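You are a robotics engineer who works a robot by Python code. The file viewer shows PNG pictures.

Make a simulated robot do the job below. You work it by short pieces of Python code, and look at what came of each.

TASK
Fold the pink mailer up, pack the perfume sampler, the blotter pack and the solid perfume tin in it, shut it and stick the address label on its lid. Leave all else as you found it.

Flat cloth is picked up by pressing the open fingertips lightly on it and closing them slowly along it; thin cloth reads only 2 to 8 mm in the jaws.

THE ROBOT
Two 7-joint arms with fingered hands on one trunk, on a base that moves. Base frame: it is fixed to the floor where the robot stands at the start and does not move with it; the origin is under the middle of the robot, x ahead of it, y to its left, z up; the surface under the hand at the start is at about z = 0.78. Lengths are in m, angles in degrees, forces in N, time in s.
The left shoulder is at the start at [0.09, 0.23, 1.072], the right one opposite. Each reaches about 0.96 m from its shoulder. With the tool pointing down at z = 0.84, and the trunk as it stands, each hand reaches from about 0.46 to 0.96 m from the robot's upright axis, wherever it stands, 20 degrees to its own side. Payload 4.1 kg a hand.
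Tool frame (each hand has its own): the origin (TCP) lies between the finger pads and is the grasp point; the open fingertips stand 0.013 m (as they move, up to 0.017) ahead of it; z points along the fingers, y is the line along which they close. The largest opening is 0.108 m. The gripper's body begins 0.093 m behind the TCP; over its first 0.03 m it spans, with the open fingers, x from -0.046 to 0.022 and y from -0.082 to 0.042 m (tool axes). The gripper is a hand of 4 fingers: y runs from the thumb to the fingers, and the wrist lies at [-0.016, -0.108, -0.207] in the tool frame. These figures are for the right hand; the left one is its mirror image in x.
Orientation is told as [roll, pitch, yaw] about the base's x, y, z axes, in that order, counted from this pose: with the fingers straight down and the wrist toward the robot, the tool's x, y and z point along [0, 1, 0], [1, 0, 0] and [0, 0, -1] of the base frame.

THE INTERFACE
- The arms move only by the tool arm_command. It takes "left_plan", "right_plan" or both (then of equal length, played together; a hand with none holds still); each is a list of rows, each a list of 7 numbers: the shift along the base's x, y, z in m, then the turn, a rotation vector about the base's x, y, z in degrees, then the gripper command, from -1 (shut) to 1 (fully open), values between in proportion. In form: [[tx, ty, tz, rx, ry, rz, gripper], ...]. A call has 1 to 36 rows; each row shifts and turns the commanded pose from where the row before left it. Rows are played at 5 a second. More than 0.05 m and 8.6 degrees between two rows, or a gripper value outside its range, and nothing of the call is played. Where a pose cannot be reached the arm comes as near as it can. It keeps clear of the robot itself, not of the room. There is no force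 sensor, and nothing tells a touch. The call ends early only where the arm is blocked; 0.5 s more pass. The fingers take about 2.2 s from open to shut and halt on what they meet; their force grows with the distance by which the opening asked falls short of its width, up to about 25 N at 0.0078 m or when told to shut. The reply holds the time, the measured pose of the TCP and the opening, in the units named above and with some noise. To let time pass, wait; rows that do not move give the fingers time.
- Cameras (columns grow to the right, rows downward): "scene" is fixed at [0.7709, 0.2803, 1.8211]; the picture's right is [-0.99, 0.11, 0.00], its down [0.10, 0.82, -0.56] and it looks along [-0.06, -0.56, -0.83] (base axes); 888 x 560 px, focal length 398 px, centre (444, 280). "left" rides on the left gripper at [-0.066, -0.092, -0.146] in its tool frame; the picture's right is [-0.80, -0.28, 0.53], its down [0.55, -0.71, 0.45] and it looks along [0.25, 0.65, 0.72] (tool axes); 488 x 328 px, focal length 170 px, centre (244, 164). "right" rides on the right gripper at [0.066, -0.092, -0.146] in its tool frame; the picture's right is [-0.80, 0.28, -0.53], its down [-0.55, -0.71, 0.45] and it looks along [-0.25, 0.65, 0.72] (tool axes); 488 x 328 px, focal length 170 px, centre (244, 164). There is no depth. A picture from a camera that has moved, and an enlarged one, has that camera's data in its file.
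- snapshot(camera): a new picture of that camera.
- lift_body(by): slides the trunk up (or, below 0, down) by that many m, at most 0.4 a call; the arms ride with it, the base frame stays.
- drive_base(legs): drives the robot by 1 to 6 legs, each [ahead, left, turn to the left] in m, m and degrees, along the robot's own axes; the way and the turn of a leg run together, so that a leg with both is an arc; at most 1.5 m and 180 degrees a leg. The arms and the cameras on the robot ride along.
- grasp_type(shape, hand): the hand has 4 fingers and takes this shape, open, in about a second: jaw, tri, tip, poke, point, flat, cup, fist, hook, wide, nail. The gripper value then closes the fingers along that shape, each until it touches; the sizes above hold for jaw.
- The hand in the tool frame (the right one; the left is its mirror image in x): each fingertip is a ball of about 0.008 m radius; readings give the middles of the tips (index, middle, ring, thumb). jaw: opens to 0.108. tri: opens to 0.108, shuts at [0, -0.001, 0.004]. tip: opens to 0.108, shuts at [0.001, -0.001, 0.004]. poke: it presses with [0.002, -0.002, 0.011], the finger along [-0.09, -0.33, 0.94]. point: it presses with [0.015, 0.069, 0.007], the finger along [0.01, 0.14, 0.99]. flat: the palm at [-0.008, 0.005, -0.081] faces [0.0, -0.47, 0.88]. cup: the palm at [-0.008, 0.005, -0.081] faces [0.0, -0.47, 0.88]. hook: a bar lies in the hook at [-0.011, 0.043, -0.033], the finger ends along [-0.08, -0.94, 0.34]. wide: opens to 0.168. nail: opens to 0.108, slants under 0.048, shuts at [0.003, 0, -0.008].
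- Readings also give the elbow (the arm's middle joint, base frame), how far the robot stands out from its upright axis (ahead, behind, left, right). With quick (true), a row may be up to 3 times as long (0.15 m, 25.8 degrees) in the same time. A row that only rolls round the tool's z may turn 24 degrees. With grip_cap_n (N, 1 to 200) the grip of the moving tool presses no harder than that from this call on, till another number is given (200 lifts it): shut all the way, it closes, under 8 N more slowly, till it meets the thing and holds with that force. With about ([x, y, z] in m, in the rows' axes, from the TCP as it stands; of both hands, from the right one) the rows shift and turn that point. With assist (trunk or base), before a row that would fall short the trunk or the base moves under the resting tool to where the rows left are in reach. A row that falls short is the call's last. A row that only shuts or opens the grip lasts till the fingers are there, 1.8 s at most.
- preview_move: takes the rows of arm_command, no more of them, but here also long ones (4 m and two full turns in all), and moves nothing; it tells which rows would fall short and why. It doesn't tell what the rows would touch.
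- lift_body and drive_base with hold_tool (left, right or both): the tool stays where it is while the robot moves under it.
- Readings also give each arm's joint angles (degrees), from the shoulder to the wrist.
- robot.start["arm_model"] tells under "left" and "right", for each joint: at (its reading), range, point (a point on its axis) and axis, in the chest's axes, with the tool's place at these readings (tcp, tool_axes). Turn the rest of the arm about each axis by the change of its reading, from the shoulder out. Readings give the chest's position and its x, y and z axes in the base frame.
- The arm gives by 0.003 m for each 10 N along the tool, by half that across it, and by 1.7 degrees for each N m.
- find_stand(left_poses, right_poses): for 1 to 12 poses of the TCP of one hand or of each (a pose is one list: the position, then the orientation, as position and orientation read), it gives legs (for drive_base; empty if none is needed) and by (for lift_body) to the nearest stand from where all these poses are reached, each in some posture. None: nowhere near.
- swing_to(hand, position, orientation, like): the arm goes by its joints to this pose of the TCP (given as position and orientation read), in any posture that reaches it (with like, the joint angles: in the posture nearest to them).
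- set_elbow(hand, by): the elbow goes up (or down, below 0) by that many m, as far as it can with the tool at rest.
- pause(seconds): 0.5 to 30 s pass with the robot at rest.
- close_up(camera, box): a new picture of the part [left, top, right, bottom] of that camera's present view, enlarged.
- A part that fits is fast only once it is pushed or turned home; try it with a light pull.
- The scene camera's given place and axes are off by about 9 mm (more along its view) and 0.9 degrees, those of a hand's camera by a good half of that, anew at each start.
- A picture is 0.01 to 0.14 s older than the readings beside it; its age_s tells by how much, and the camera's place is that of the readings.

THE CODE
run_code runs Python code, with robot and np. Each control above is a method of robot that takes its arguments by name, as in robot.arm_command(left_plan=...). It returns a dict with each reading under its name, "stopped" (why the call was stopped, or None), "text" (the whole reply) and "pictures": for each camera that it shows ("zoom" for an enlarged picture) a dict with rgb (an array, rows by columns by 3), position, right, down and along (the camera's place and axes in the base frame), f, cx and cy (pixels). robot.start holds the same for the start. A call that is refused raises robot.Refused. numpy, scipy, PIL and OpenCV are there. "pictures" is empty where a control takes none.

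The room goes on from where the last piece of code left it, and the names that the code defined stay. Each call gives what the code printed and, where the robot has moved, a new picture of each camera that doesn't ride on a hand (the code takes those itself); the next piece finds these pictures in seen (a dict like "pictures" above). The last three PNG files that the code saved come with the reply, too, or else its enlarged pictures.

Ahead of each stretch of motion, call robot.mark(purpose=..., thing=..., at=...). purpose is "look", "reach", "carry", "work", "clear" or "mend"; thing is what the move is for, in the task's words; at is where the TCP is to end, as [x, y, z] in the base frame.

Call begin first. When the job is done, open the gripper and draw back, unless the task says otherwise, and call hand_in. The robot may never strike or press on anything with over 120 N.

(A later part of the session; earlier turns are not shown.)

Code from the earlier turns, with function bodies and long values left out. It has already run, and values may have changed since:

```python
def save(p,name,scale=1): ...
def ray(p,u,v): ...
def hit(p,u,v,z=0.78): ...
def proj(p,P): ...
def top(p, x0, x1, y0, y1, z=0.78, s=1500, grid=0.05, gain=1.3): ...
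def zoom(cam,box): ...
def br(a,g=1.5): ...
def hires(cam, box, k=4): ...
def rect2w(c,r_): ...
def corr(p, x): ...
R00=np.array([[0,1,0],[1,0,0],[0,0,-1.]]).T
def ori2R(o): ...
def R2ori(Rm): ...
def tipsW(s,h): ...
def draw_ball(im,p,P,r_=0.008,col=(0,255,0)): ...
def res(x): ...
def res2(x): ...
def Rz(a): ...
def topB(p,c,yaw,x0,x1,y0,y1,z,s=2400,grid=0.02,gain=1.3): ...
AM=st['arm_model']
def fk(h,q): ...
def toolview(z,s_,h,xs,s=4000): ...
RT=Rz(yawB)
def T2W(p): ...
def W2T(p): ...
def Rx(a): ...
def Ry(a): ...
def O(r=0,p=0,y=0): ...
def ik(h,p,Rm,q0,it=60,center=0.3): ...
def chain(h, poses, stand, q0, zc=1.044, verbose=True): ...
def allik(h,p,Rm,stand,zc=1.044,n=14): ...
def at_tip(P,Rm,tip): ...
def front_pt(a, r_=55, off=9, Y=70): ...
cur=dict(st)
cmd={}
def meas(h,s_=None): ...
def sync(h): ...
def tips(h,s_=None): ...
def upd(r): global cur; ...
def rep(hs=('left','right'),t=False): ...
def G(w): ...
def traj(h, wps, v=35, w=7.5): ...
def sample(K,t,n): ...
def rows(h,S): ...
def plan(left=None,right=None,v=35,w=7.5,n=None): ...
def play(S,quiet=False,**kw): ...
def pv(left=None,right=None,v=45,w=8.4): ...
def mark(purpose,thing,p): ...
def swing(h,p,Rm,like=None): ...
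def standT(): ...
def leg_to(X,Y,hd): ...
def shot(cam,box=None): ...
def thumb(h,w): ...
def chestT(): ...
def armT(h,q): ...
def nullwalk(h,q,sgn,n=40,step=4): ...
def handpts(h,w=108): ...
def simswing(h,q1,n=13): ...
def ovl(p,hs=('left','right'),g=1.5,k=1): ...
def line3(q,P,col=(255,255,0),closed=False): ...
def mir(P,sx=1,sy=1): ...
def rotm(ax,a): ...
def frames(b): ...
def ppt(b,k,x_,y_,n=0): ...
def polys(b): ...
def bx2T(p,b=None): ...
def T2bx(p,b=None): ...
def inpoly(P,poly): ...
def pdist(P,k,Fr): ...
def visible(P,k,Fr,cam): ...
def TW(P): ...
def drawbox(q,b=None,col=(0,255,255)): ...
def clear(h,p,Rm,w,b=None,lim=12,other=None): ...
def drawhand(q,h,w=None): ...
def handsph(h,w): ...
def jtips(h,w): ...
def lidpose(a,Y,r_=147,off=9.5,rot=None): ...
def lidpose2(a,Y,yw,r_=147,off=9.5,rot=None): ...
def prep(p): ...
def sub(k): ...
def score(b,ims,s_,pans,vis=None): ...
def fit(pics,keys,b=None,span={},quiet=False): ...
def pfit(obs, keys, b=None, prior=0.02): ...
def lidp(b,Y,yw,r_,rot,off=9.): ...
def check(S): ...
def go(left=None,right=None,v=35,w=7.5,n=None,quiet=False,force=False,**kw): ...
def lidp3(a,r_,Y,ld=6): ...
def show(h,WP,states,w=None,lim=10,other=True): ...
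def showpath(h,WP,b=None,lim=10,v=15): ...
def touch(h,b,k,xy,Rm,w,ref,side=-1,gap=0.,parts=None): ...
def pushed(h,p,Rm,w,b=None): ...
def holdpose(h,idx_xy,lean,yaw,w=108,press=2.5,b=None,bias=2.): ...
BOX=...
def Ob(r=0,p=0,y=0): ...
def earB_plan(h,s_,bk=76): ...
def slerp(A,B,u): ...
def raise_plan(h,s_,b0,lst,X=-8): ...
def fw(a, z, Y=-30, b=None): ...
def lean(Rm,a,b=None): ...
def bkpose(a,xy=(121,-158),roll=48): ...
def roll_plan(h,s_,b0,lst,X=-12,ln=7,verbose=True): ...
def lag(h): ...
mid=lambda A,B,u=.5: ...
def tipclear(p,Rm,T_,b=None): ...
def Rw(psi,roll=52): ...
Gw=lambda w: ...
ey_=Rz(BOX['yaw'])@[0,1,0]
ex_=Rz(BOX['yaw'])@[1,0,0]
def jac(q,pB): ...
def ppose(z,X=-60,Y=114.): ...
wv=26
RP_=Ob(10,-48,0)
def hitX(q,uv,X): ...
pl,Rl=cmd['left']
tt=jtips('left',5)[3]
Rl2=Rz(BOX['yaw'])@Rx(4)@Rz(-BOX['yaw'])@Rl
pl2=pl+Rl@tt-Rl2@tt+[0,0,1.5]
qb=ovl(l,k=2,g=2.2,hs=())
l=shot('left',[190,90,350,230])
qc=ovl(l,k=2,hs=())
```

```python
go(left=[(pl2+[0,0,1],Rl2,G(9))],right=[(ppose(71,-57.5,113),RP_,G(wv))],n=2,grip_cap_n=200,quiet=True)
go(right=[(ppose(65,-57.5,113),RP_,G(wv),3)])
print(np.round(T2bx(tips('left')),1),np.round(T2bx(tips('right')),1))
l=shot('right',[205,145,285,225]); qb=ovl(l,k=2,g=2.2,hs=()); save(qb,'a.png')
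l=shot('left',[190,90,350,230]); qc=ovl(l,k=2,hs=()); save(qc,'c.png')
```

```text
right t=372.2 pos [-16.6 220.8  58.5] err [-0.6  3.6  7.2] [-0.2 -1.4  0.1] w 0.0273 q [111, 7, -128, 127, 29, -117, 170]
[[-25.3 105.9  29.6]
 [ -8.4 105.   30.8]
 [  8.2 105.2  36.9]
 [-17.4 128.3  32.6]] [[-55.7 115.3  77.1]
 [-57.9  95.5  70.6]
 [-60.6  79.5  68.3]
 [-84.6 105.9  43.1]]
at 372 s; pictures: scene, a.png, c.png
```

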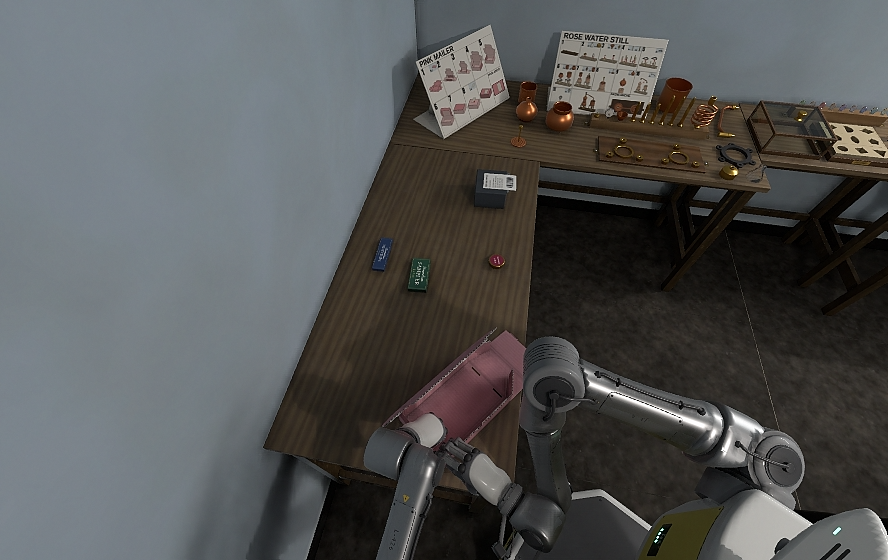

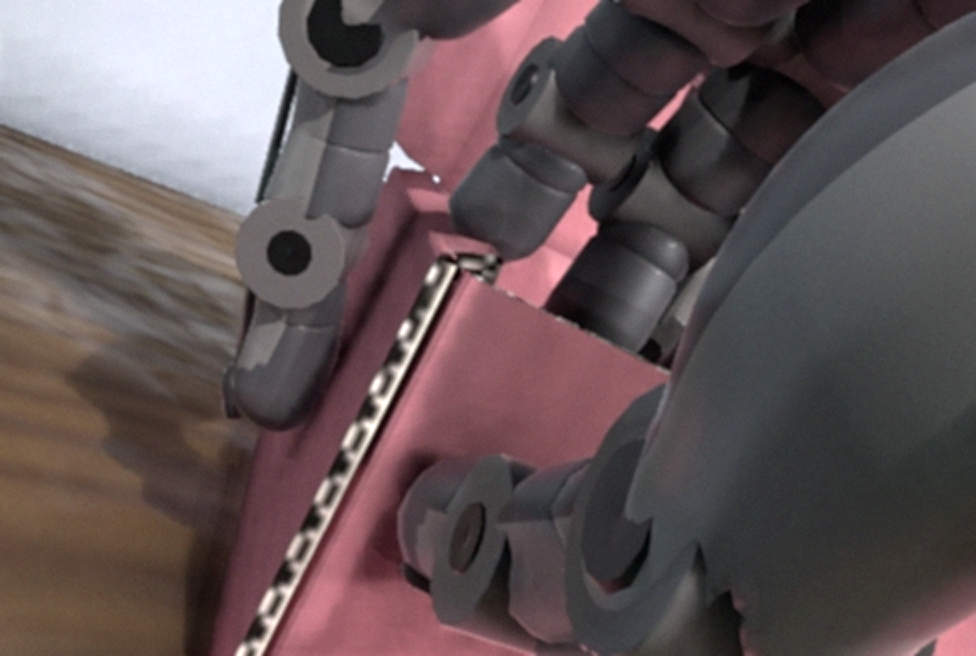

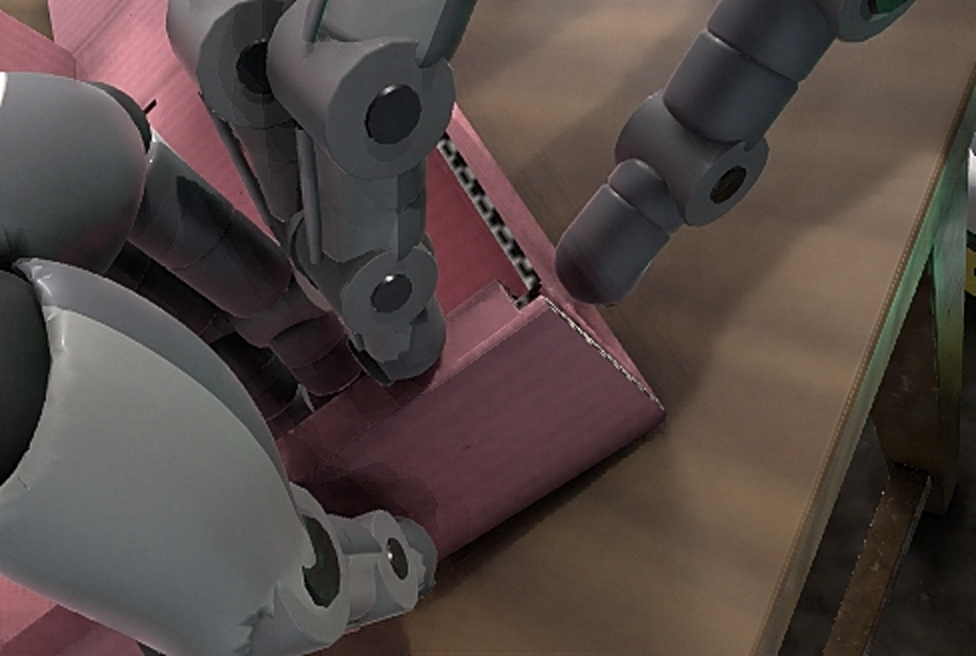

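```python
l=shot('right',[228,165,262,199]); qb=ovl(l,k=2,g=2.2,hs=()); save(qb,'a.png')
l=shot('left',[255,135,300,165]); qc=ovl(l,hs=(),k=2); save(qc,'b.png')
```

```text
at 372 s; pictures: a.png, b.png
```

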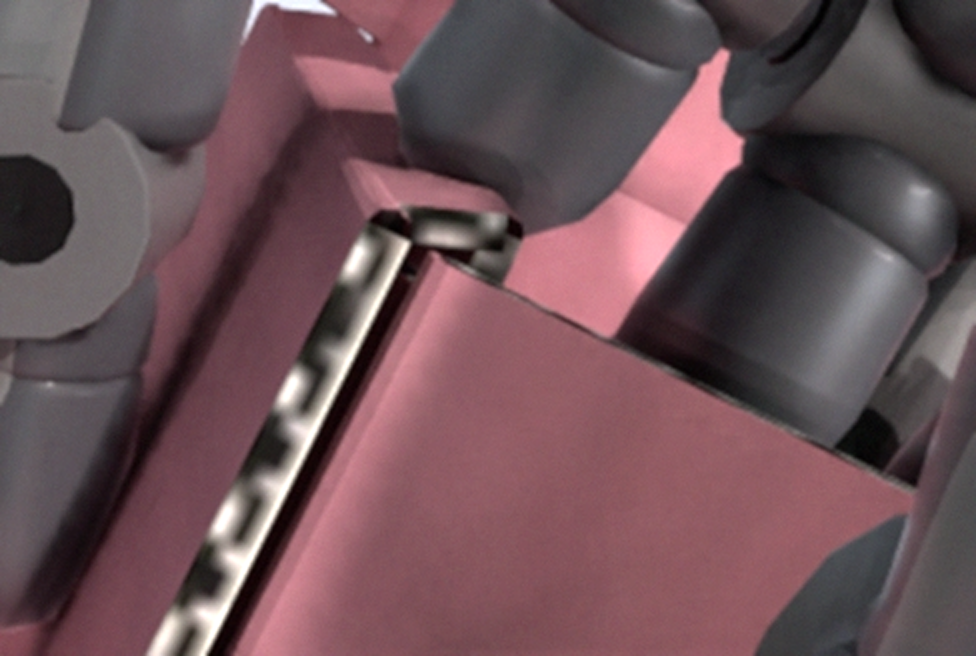

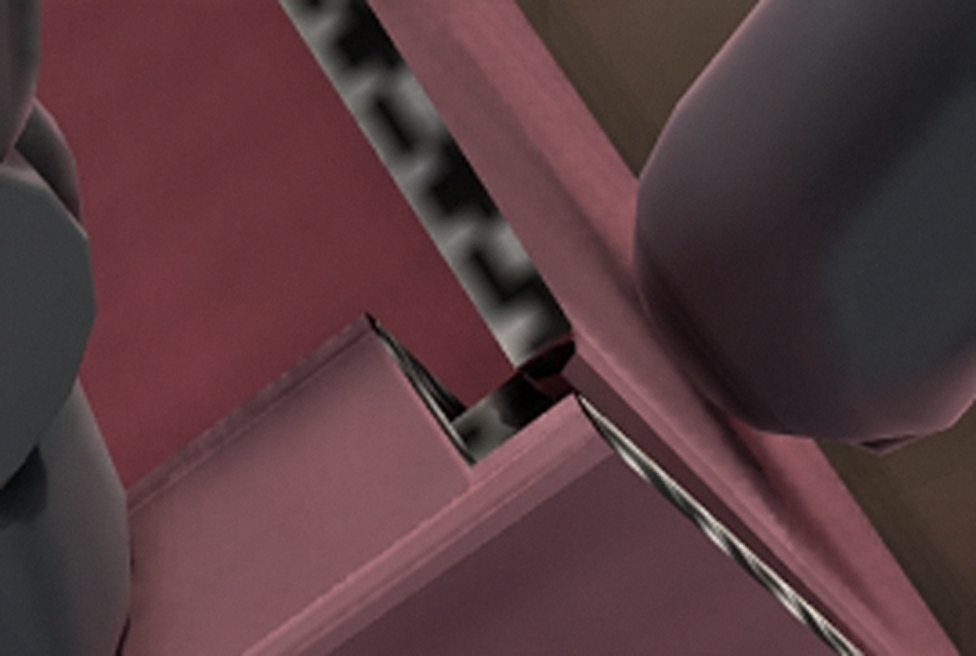

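```python
pl3=pl2+[0,0,1]
go(left=[(pl3-2.5*ey_,Rl2,G(15))],right=[(ppose(79,-57.5,113),RP_,G(wv))],n=3)
print(np.round(T2bx(tips('left')),1),np.round(T2bx(tips('right')),1))
l=shot('right',[225,160,265,200]); qb=ovl(l,k=2,g=2.2,hs=()); save(qb,'a.png')
go(right=[(ppose(73,-57.5,113),RP_,G(wv),3)])
print(np.round(T2bx(tips('left')),1),np.round(T2bx(tips('right')),1))
l=shot('right',[225,160,265,200]); qb=ovl(l,k=2,g=2.2,hs=()); save(qb,'b.png')
go(left=[(pl3,Rl2,G(5))],n=6,grip_cap_n=14)
print(np.round(T2bx(tips('left')),1),np.round(T2bx(tips('right')),1))
l=shot('right',[225,160,265,200]); qb=ovl(l,k=2,g=2.2,hs=()); save(qb,'c.png')
```

```text
left t=373.5 pos [ 33.8 193.1  35.6] err [-1.5  1.7  1.9] [-0.   0.3 -0.2] w 0.0158 q [61, 44, -47, 109, 90, -79, -31]
right t=373.5 pos [-14.2 219.6  65.2] err [ 1.8  2.4 -0.1] [-0.1 -0.  -0. ] w 0.0271 q [112, 8, -127, 128, 29, -116, 169]
[[-27.1 100.4  29.5]
 [ -9.4 100.3  30.5]
 [  8.4 100.9  35.7]
 [-18.1 130.7  35.2]] [[-56.5 114.9  81. ]
 [-55.   96.   77.1]
 [-59.   80.3  73.2]
 [-83.7 104.8  49.4]]
right t=374.5 pos [-15.8 220.2  62.8] err [0.2 3.  3.5] [-0.1 -0.7  0. ] w 0.0248 q [111, 8, -127, 128, 29, -116, 169]
[[-26.3 102.1  28.8]
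 [-10.  100.9  31.7]
 [  8.  101.2  35.6]
 [-18.5 131.   35.1]] [[-57.  116.2  76.8]
 [-57.8  97.1  73.7]
 [-62.2  79.1  70.1]
 [-84.9 105.8  45.9]]
left t=376.5 pos [ 36.6 195.2  35.4] err [-0.2  1.8  1.7] [ 0.1  0.3 -0.3] w 0.0101 q [61, 44, -47, 109, 90, -79, -31]
[[-25.7 107.8  30.2]
 [ -8.2 107.1  32.2]
 [  9.7 108.   36.6]
 [-17.  128.3  35.2]] [[-55.6 113.2  77.6]
 [-55.3  95.7  75.1]
 [-56.6  78.7  76. ]
 [-85.4 104.7  44.6]]
at 376 s; pictures: scene, a.png, b.png, c.png
```

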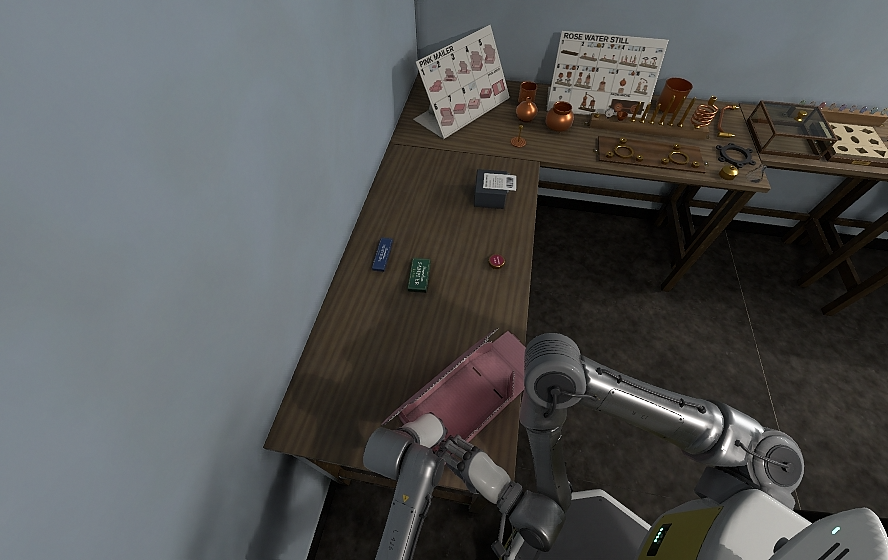

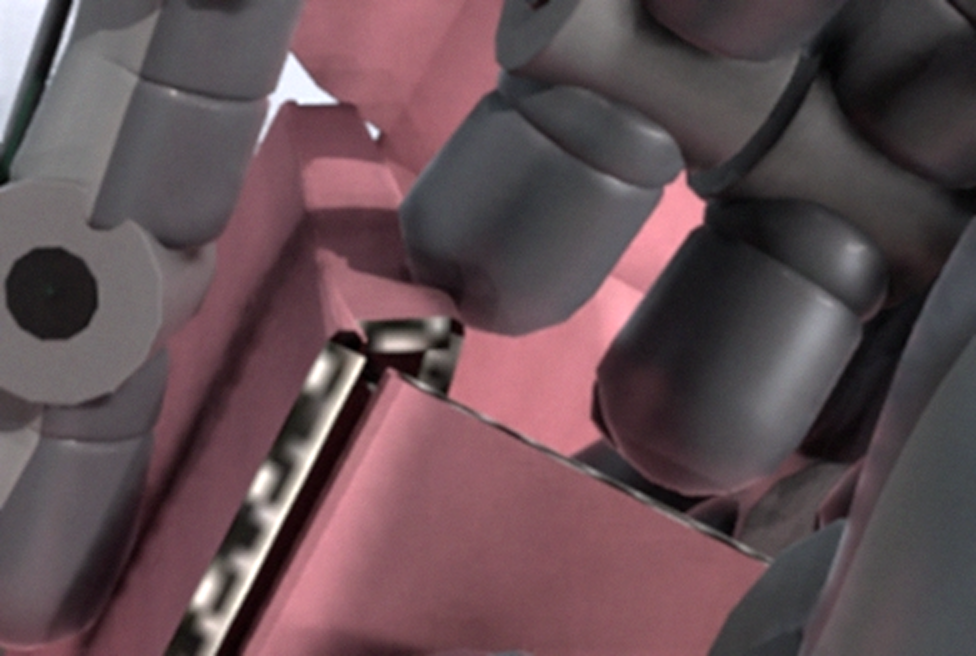

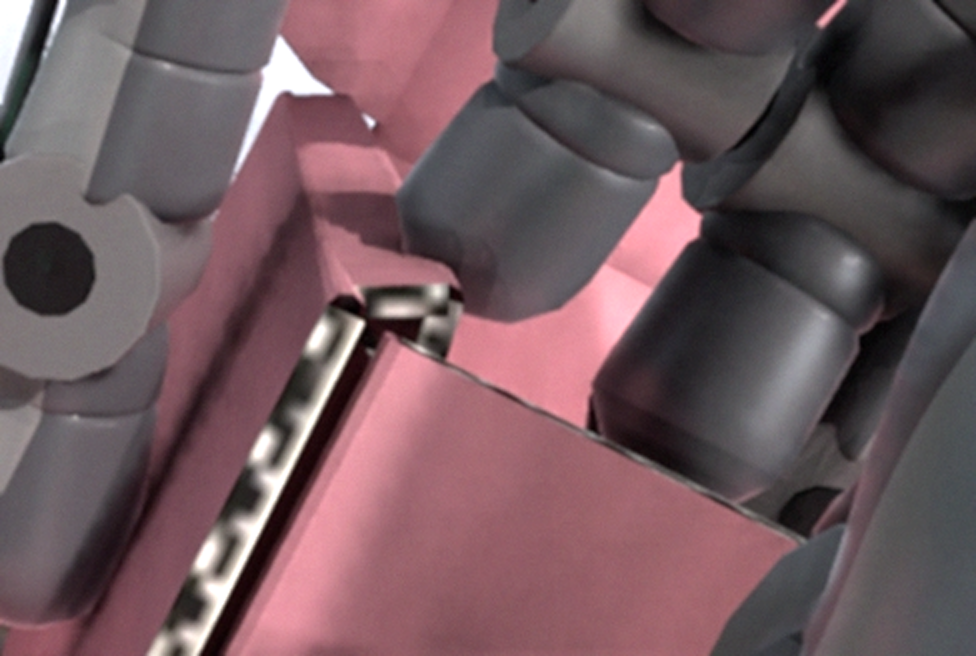

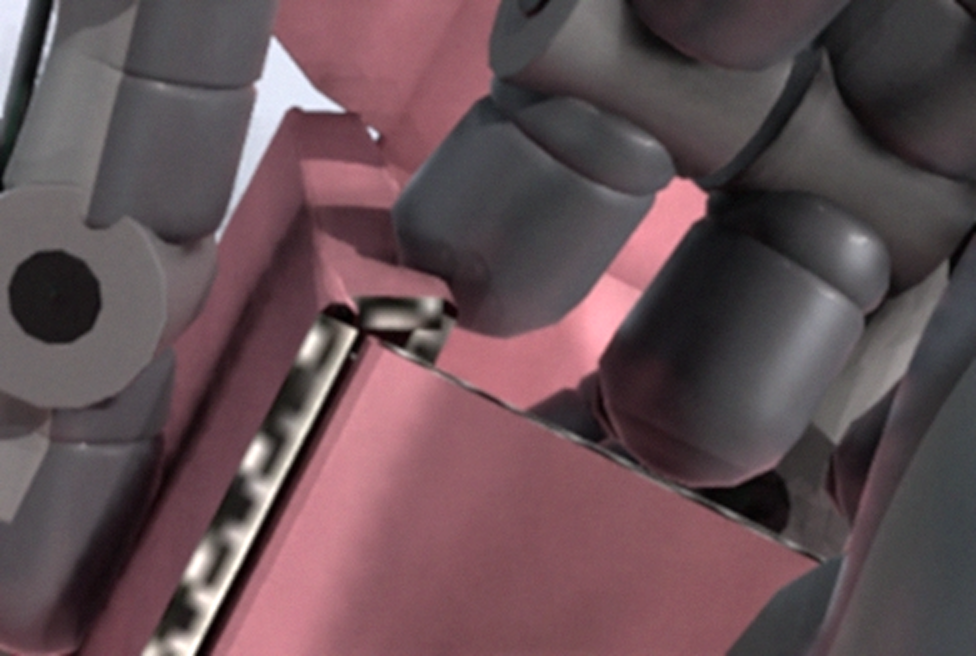

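```python
go(left=[(pl3-[0,0,2],Rl2,-1)],n=1,grip_cap_n=9,quiet=True)
BOX.update(front=88.5,back=85,lid=24,stripL=65,innerL=116,sideL=90)
def bkpose(a,xy=(124,-132),roll=55,ear=None):
    ear=BOX['earBR'] if ear is None else ear
    b=dict(BOX,back=a,earBR=ear); return ppt(b,'earBR',*xy),Rz(b['yaw'])@Ry(90-a)@Rz(-ear)@Rx(roll)@R00
pB,RB=bkpose(85)
pr,Rr=cmd['right']
WPr=[(ppose(104,-66,106),RP_,G(wv)),(bx2T([-75,20,108]),slerp(RP_,Ob(14,0,0),0.7),G(wv)),(bx2T([-45,-90,112]),Ob(25,0,-5),G(34)),(bx2T([30,-200,108]),slerp(Ob(25,0,-5),RB,0.8),G(36)),(pB-RB[:,2]*75,RB,G(36)),(pB,RB,G(26))]
showpath('right',WPr,lim=8)
pv(right=WPr)
q_=chain('right',[(str(i),w_[0],w_[1]) for i,w_ in enumerate(WPr)],standT(),cur['right_joint angles'])
print(np.round(T2bx(pB+jtips('right',26)@RB.T)))
```

```text
0 [-21. 217.  73.] thumb/front 3, index/stripL 7, index/innerL 7, middle/OTHER index 11
1 [-26. 217.  87.] thumb/front 6, middle/OTHER palm 9
2 [-33. 207.  93.] middle/OTHER palm 7
3 [-40. 195.  96.] index/OTHER palm 7
4 [-48. 183.  99.] index/OTHER index 8
5 [-55. 170. 103.] index/OTHER index 15
6 [-63. 158. 106.] index/OTHER index 26
13 rows: every row is in reach
right fingertips at the last pose, as now bent (base frame): [[0.666, -0.164, 0.833], [0.655, -0.165, 0.818], [0.642, -0.169, 0.806], [0.645, -0.124, 0.829]]
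0          [ 21  -6 -56 115 -58 -81  57] err 0.000 0.0 margin 17 elbow [-420  152  -87] wrist [-237  306  144]
1          [  32  -14  -32  128  -28 -113   37] err 0.007 1.7 margin 2 elbow [-343  172  -41] wrist [-228  193  273]
2          [ 47  50 -40 142  40 -98 102] err 0.011 1.5 margin 2 elbow [-452 -188  127] wrist [-249   34  291]
3          [ 22  62 -20 134  42 -63 102] err 0.000 0.0 margin 9 elbow [-607 -198  108] wrist [-303 -115  241]
4          [ 21  51 -16 128  39 -64  97] err 0.000 0.0 margin 15 elbow [-578 -165   46] wrist [-280 -128  209]
5          [ 22  37 -20 123  28 -67  94] err 0.000 0.0 margin 20 elbow [-526 -113  -10] wrist [-234  -89  165]
[[  99. -129.   50.]
 [  95. -140.   35.]
 [  90. -152.   22.]
 [  56. -124.   46.]]
at 377 s; pictures: scene
```

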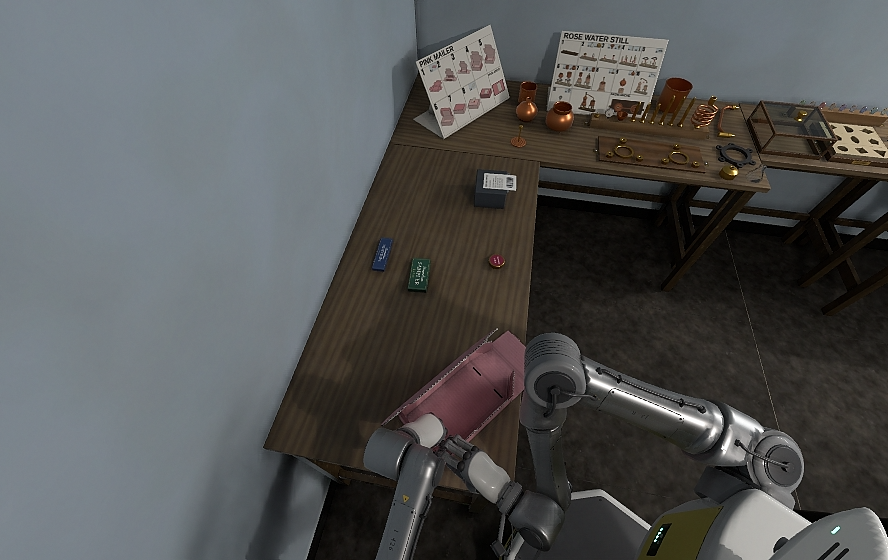

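```python
WPr[1]=(bx2T([-72,20,108]),slerp(RP_,Ob(14,0,0),0.62),G(wv))
mark('reach','back wall of the pink mailer',pB)
go(right=WPr[:5],v=32)
l=shot('right'); qb=ovl(l,k=2); save(qb,'a.png')
q3=shot('scene',[360,310,560,490]); qd=ovl(q3); save(drawbox(ovl(q3)),'b.png')
```

```text
right t=380.6 pos [ -81.1 -101.4   90.1] err [-0.9 -1.4 -0.7] [-0.1  0.3 -0.1] w 0.0367 q [73, 87, -98, 125, 1, -27, 166]
at 381 s; pictures: scene, a.png, b.png
```

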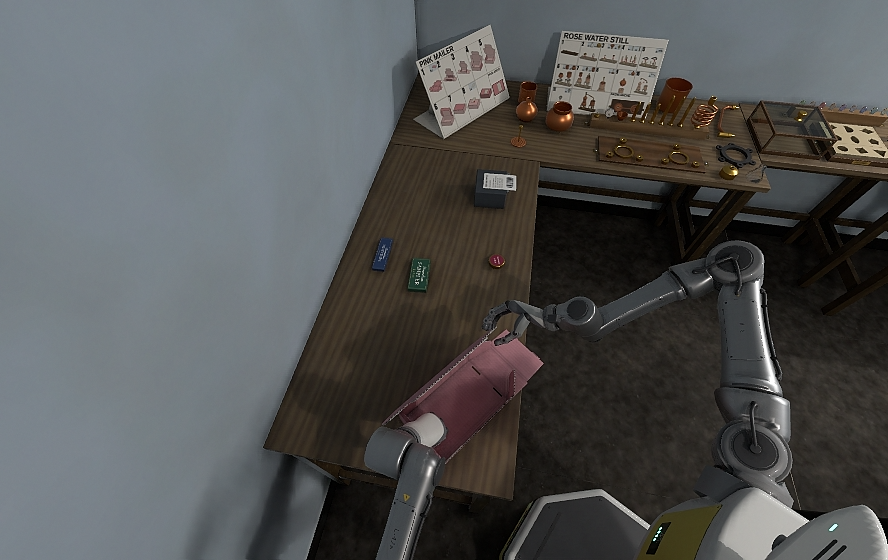

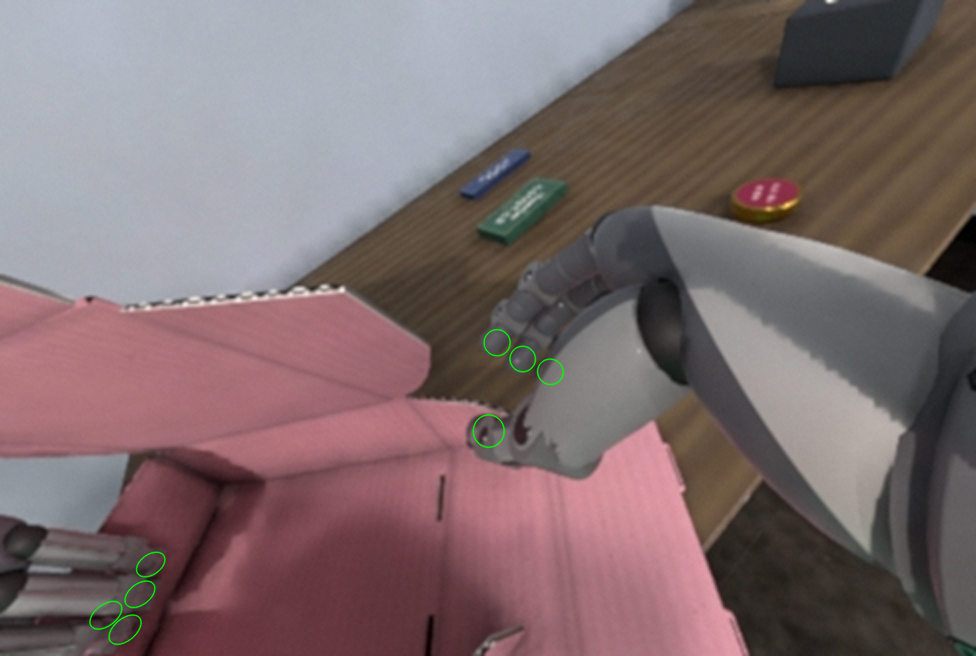

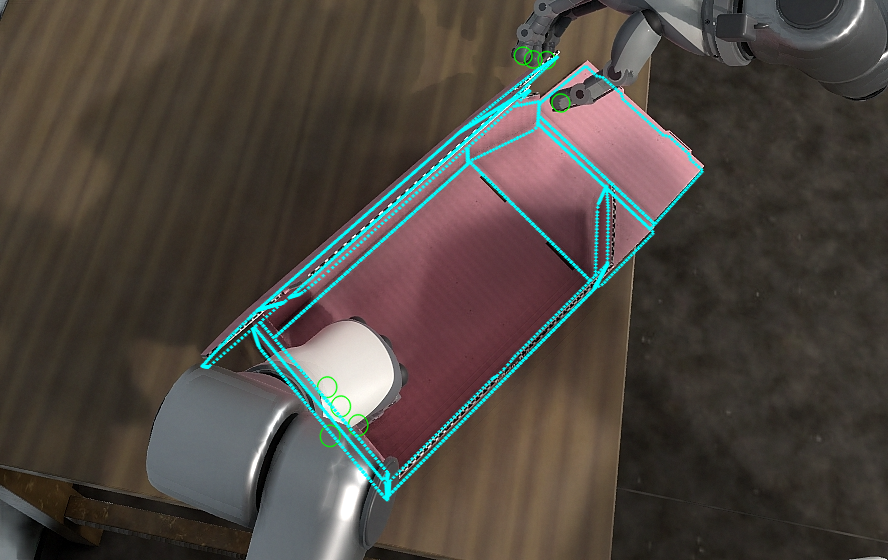

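```python
l=shot('right',[50,215,160,328]); qb=ovl(l,k=2,g=2.5,hs=()); save(qb,'a.png')
l=shot('right',[80,235,130,295]); qg=ovl(l,k=2,g=3,hs=()); save(qg,'b.png')
l=shot('left'); qc=ovl(l,k=2); save(qc,'c.png')
```

```text
at 381 s; pictures: a.png, b.png, c.png
```

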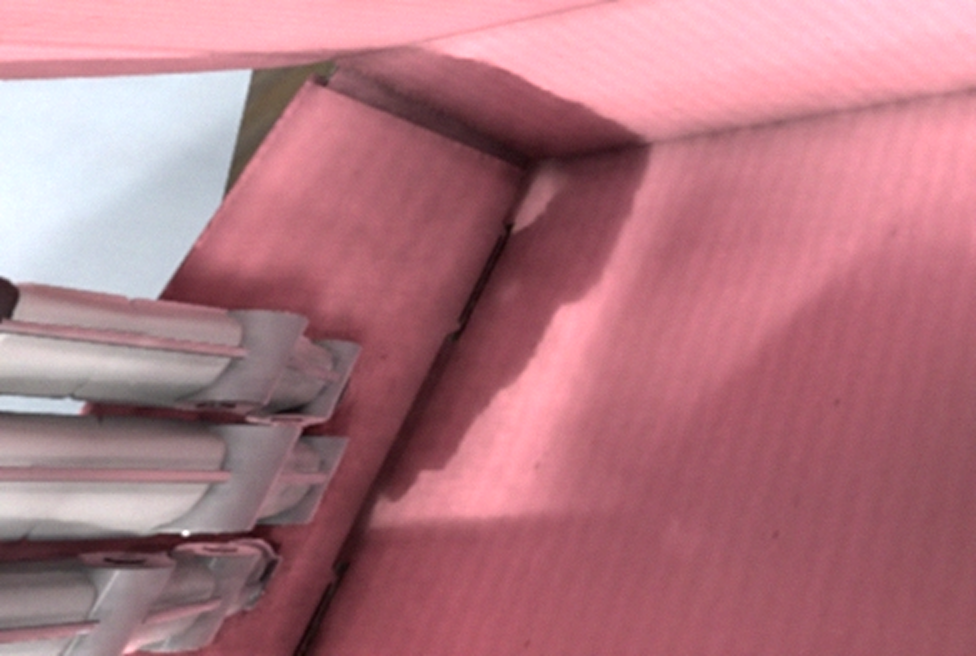

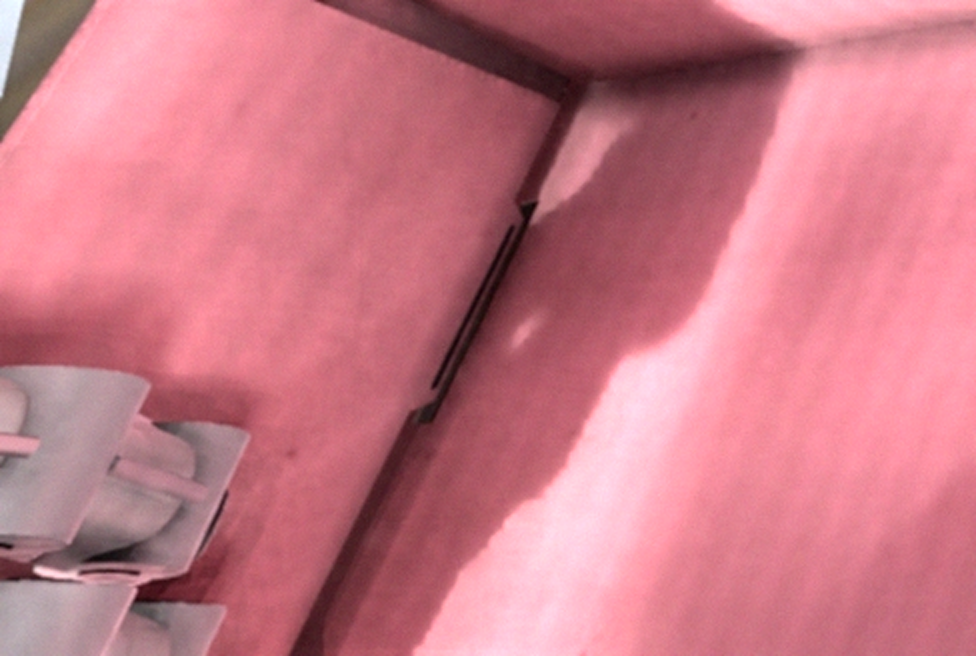

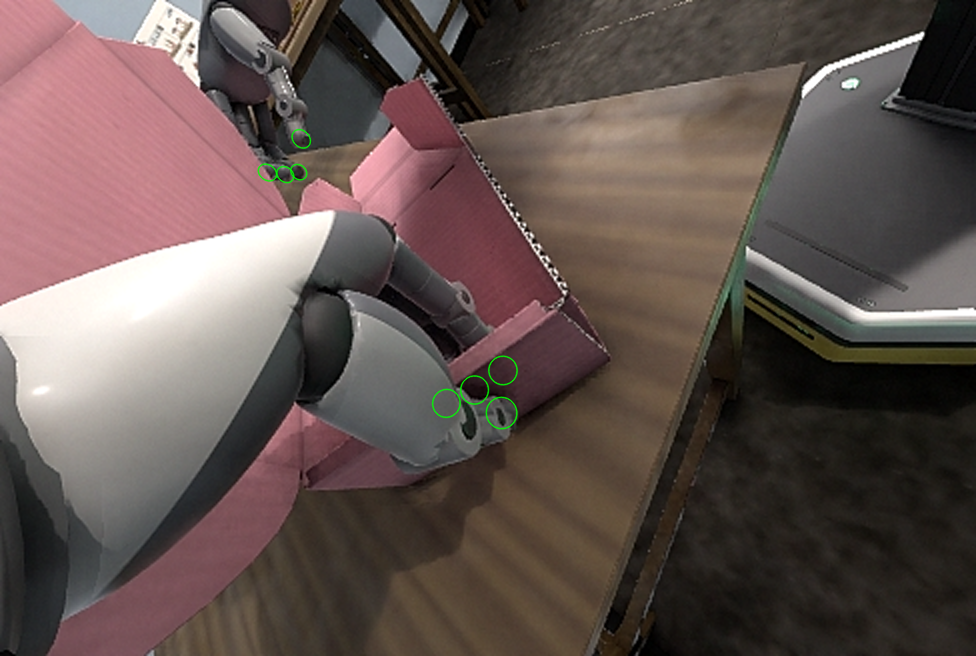

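```python
l=shot('left',[255,130,315,190]); qc=ovl(l,k=2,hs=()); save(qc,'a.png')
save(drawbox(ovl(l,k=2,hs=()),dict(BOX,front=84)),'b.png')
q4=shot('scene',[425,445,465,475]); qe=ovl(q4,hs=()); save(qe,'c.png')
```

```text
at 381 s; pictures: a.png, b.png, c.png
```

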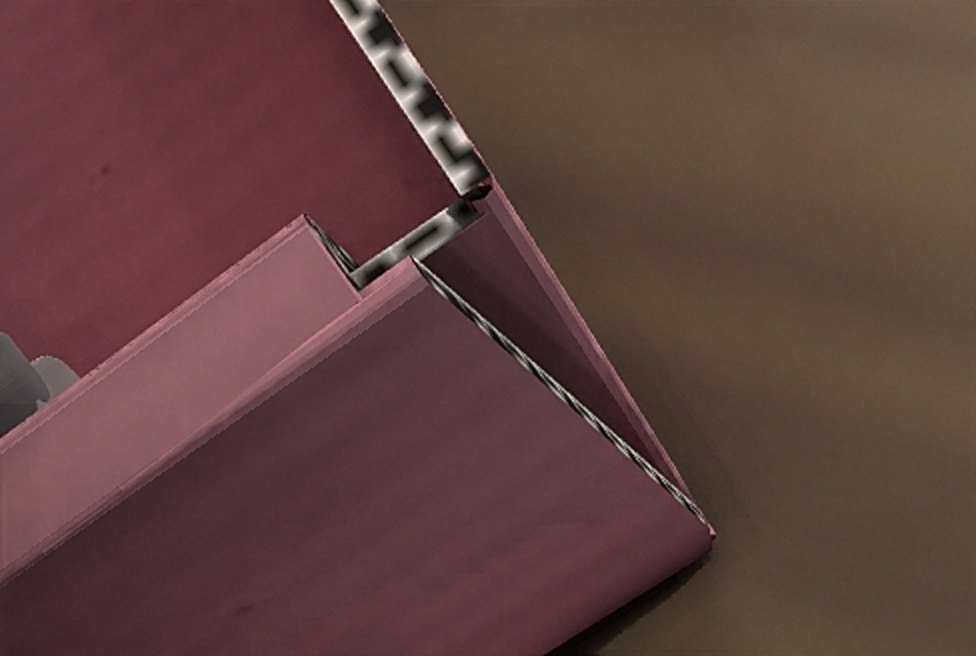

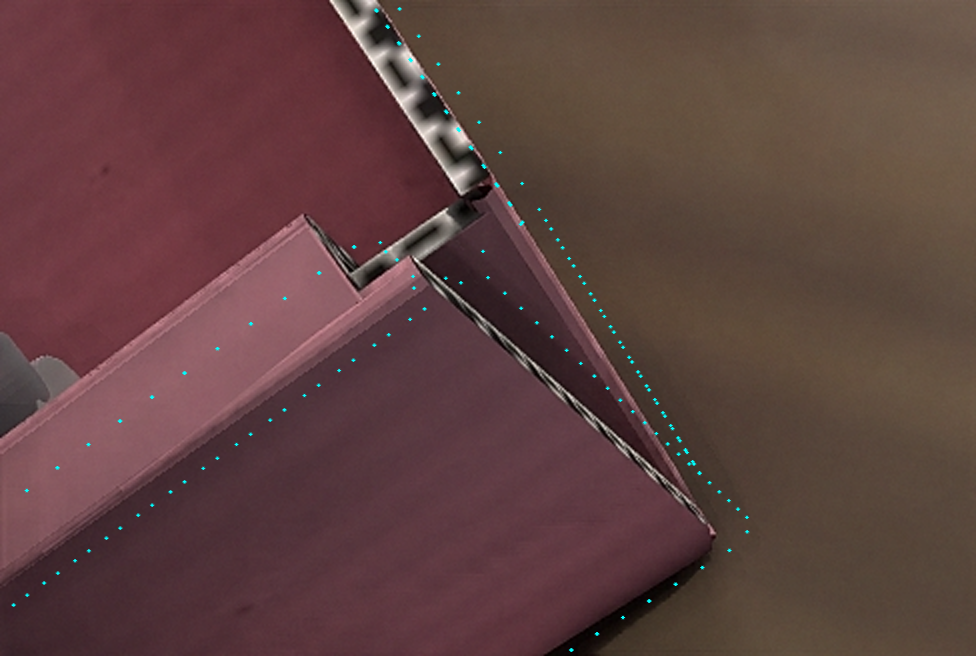

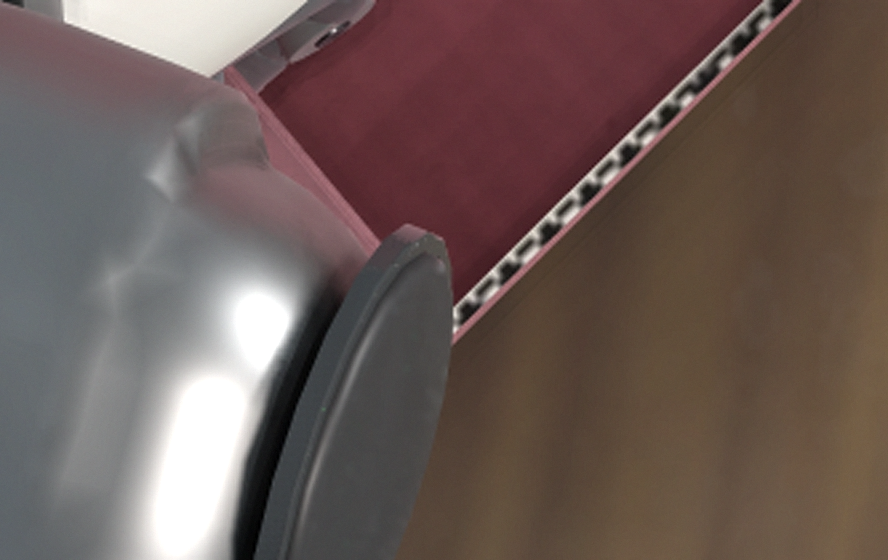

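```python
q3=shot('scene',[440,310,560,420]); qd=ovl(q3); save(drawbox(ovl(q3)),'a.png')
pB2,RB2=bkpose(91.5)
print(np.round(T2bx(pB),1),np.round(T2bx(pB2),1))
pv(right=[(pB,RB,G(26)),(pB2-2*ex_-[0,0,3],RB2,-1)])
print(AM['right']['range'])
```

```text
[  76.3 -131.4   46.5] [  70.8 -131.4   46.2]
4 rows: every row is in reach
right fingertips at the last pose, as now bent (base frame): [[0.663, -0.16, 0.832], [0.653, -0.164, 0.816], [0.64, -0.17, 0.804], [0.639, -0.115, 0.823]]
[[-66.0, 170.0], [-23.0, 147.0], [-147.0, 147.0], [2.0, 144.0], [-164.0, 164.0], [-115.0, 115.0], [-172.0, 172.0]]
at 381 s; pictures: scene, a.png
```

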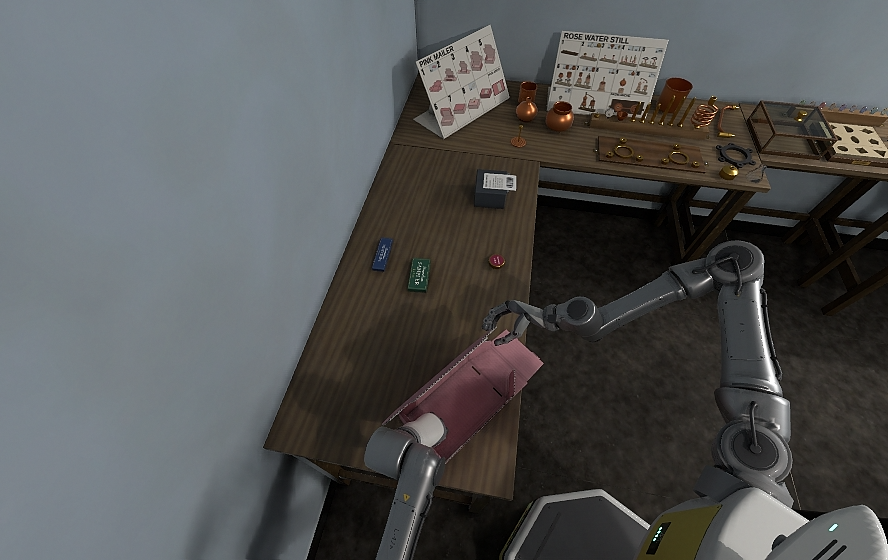

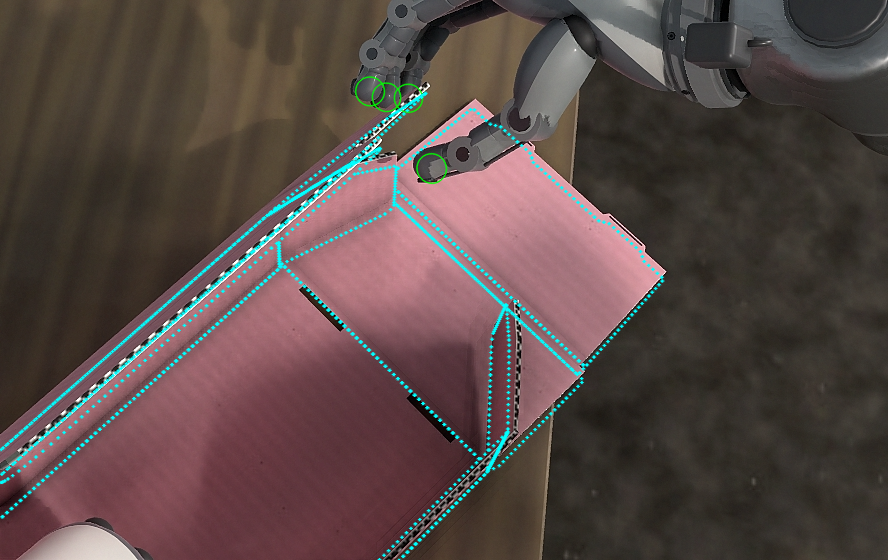

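```python
BOX.update(pfit([(qd,'innerR',(70.4,-267.3),(475,98)),(qd,'innerR',(-70.4,-267.3),(665,272)),(qd,'earBR',(129.2,-189.5),(396,156)),(qd,'earFR',(-129.2,-189.5),(517,301)),(qd,'wingR',(268.2,-171.2),(427,85)),(qc,'sideL',(-78,124),(712,535)),(qc,'sideL',(-78,192),(415,266)),(qc,'front',(-147,118),(478,188))],['x','y','yaw','front','earBR','earFR','lid','sideL'],dict(BOX,front=84)))
ey_=Rz(BOX['yaw'])@[0,1,0]; ex_=Rz(BOX['yaw'])@[1,0,0]
pB,RB=bkpose(85); pB2,RB2=bkpose(91)
go(right=[(pB+1*ex_,RB,G(22))],v=20,quiet=True)
go(right=[(pB+1*ex_,RB,-1)],n=1,grip_cap_n=16,quiet=True)
go(left=[(cmd['left'][0],Rl2,-1)],n=1,grip_cap_n=4,quiet=True)
print(np.round(T2bx(tips('right')),1))
mark('work','back wall of the pink mailer',pB2)
go(right=[(pB-[0,0,3],RB,-1,2),(pB2-1.5*ex_-[0,0,3.5],RB2,-1,2)],w=2,grip_cap_n=16)
print(np.round(T2bx(tips('left')),1),np.round(T2bx(tips('right')),1))
q3=shot('scene',[360,310,560,490]); qd=ovl(q3); save(drawbox(ovl(q3),dict(BOX,back=90,lid=26)),'a.png')
l=shot('right'); qb=ovl(l,k=2); save(qb,'b.png'); save(drawbox(ovl(l,k=2),dict(BOX,back=90,lid=26)),'c.png')
```

```text
{'x': -17.5, 'y': 85.9, 'yaw': -36.5, 'front': 83.0, 'earBR': 15.1, 'earFR': 40.1, 'lid': 24.0, 'sideL': 90.0} res mm [2.2 0.5 0.1 0.2 0.4 2.2 0.4 0.4]
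[[  84.  -124.5   50.6]
 [  80.9 -135.6   35.1]
 [  75.1 -147.9   22.3]
 [  70.4 -125.5   45.6]]
right t=385.4 pos [-39.2 -61.   45.2] err [0.1 0.5 2.5] [-0.2 -0.1 -0.1] w 0.0001 q [46, 72, -70, 122, -2, -38, 151]
[[-29.6 108.6  26.7]
 [-11.7 108.3  30. ]
 [  6.2 108.8  33.7]
 [-21.5 130.6  31. ]] [[  76.3 -124.2   50.6]
 [  73.9 -134.8   34.6]
 [  70.  -146.6   22.8]
 [  62.5 -125.2   44.6]]
at 385 s; pictures: scene, a.png, b.png, c.png
```

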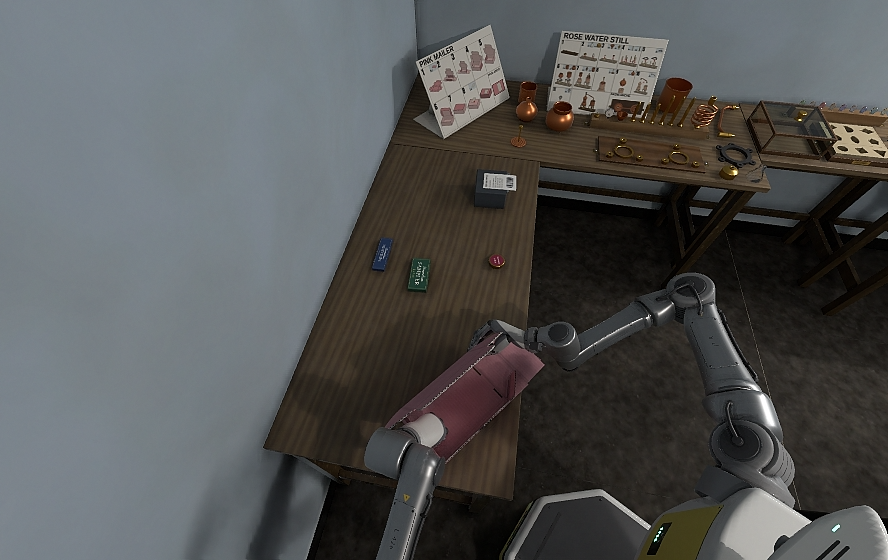

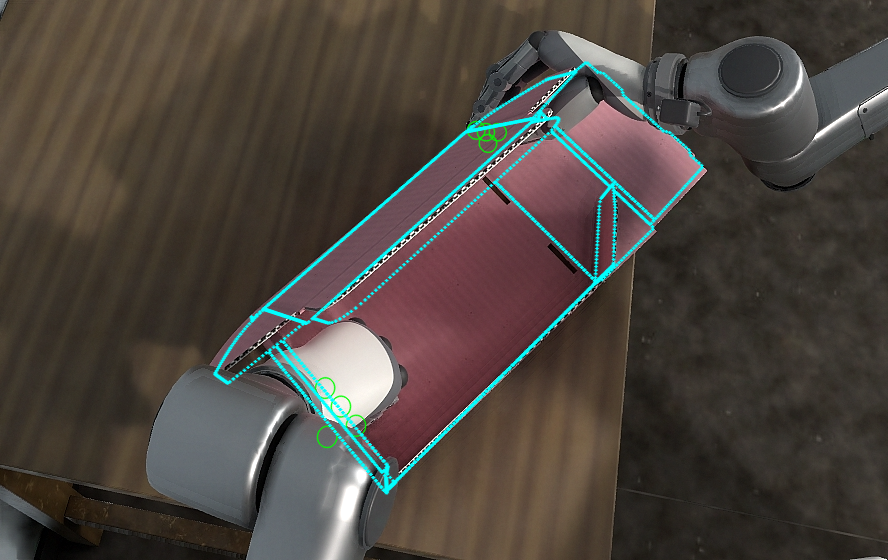

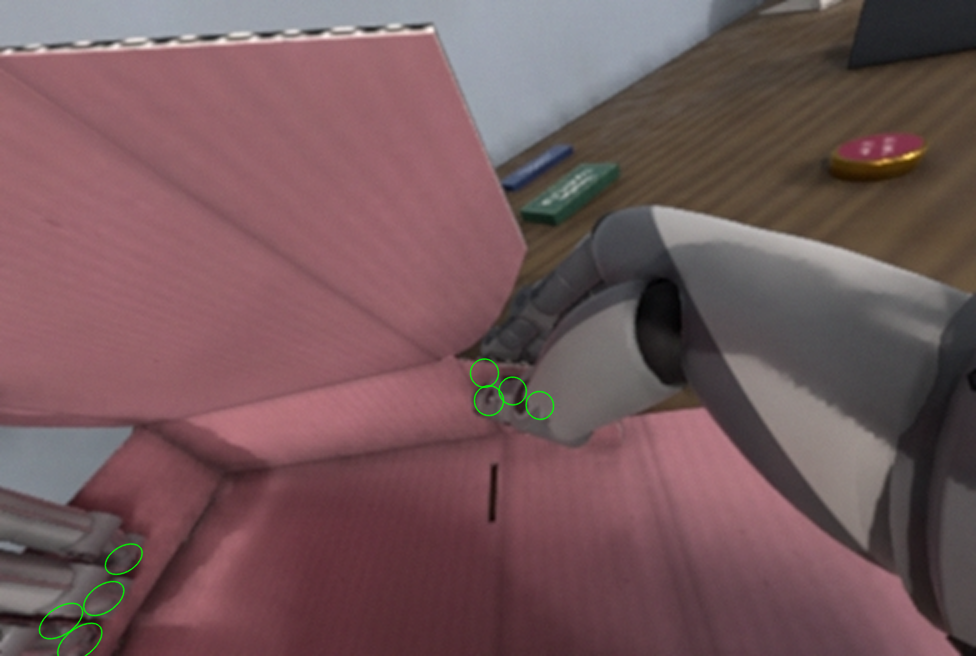

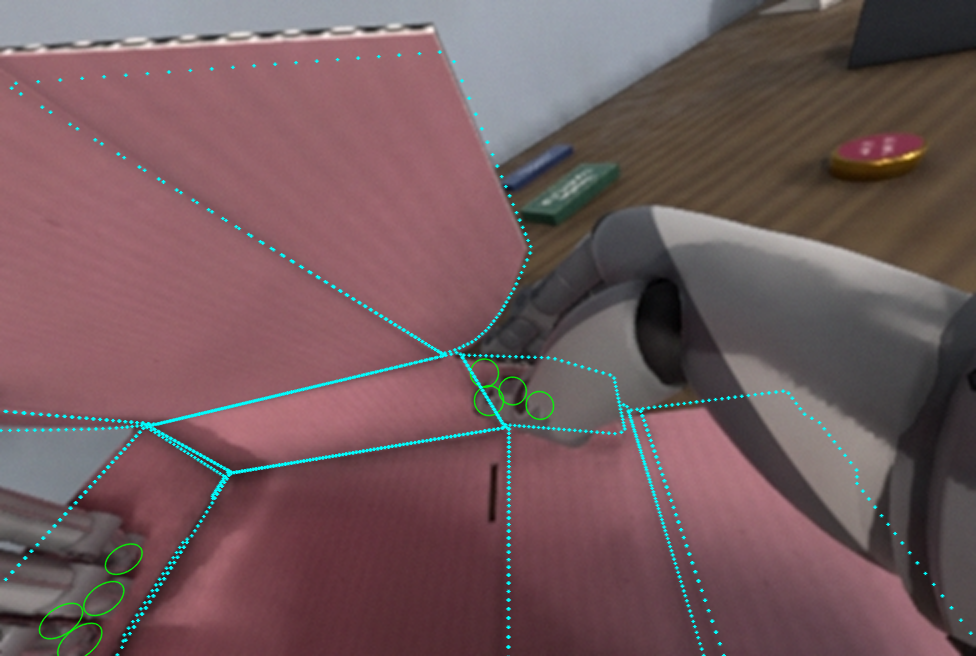

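```python
l=shot('right',[50,200,150,310]); qb=ovl(l,k=2,g=2.5,hs=()); save(qb,'a.png')
q5=shot('scene',[365,390,445,460]); qf=ovl(q5,hs=()); save(qf,'b.png')
for ld in(23,26): print(clear('left',*meas('left'),5,dict(BOX,back=90.5,lid=ld),lim=25))
l=shot('left'); qc=ovl(l,k=2); save(qc,'c.png')
```

```text
index/base 20, flange/lid 21, flange/wingL 6, thumb/earFL 2, ring/earBL 3, thumb/sideL 0, thumb/stripL 8, index/innerL -1, index/TABLE 21
index/base 20, flange/lid 16, flange/tuck 21, flange/wingL -1, thumb/earFL 2, ring/earBL 3, thumb/sideL 0, thumb/stripL 8, index/innerL -1, index/TABLE 21
at 385 s; pictures: a.png, b.png, c.png
```

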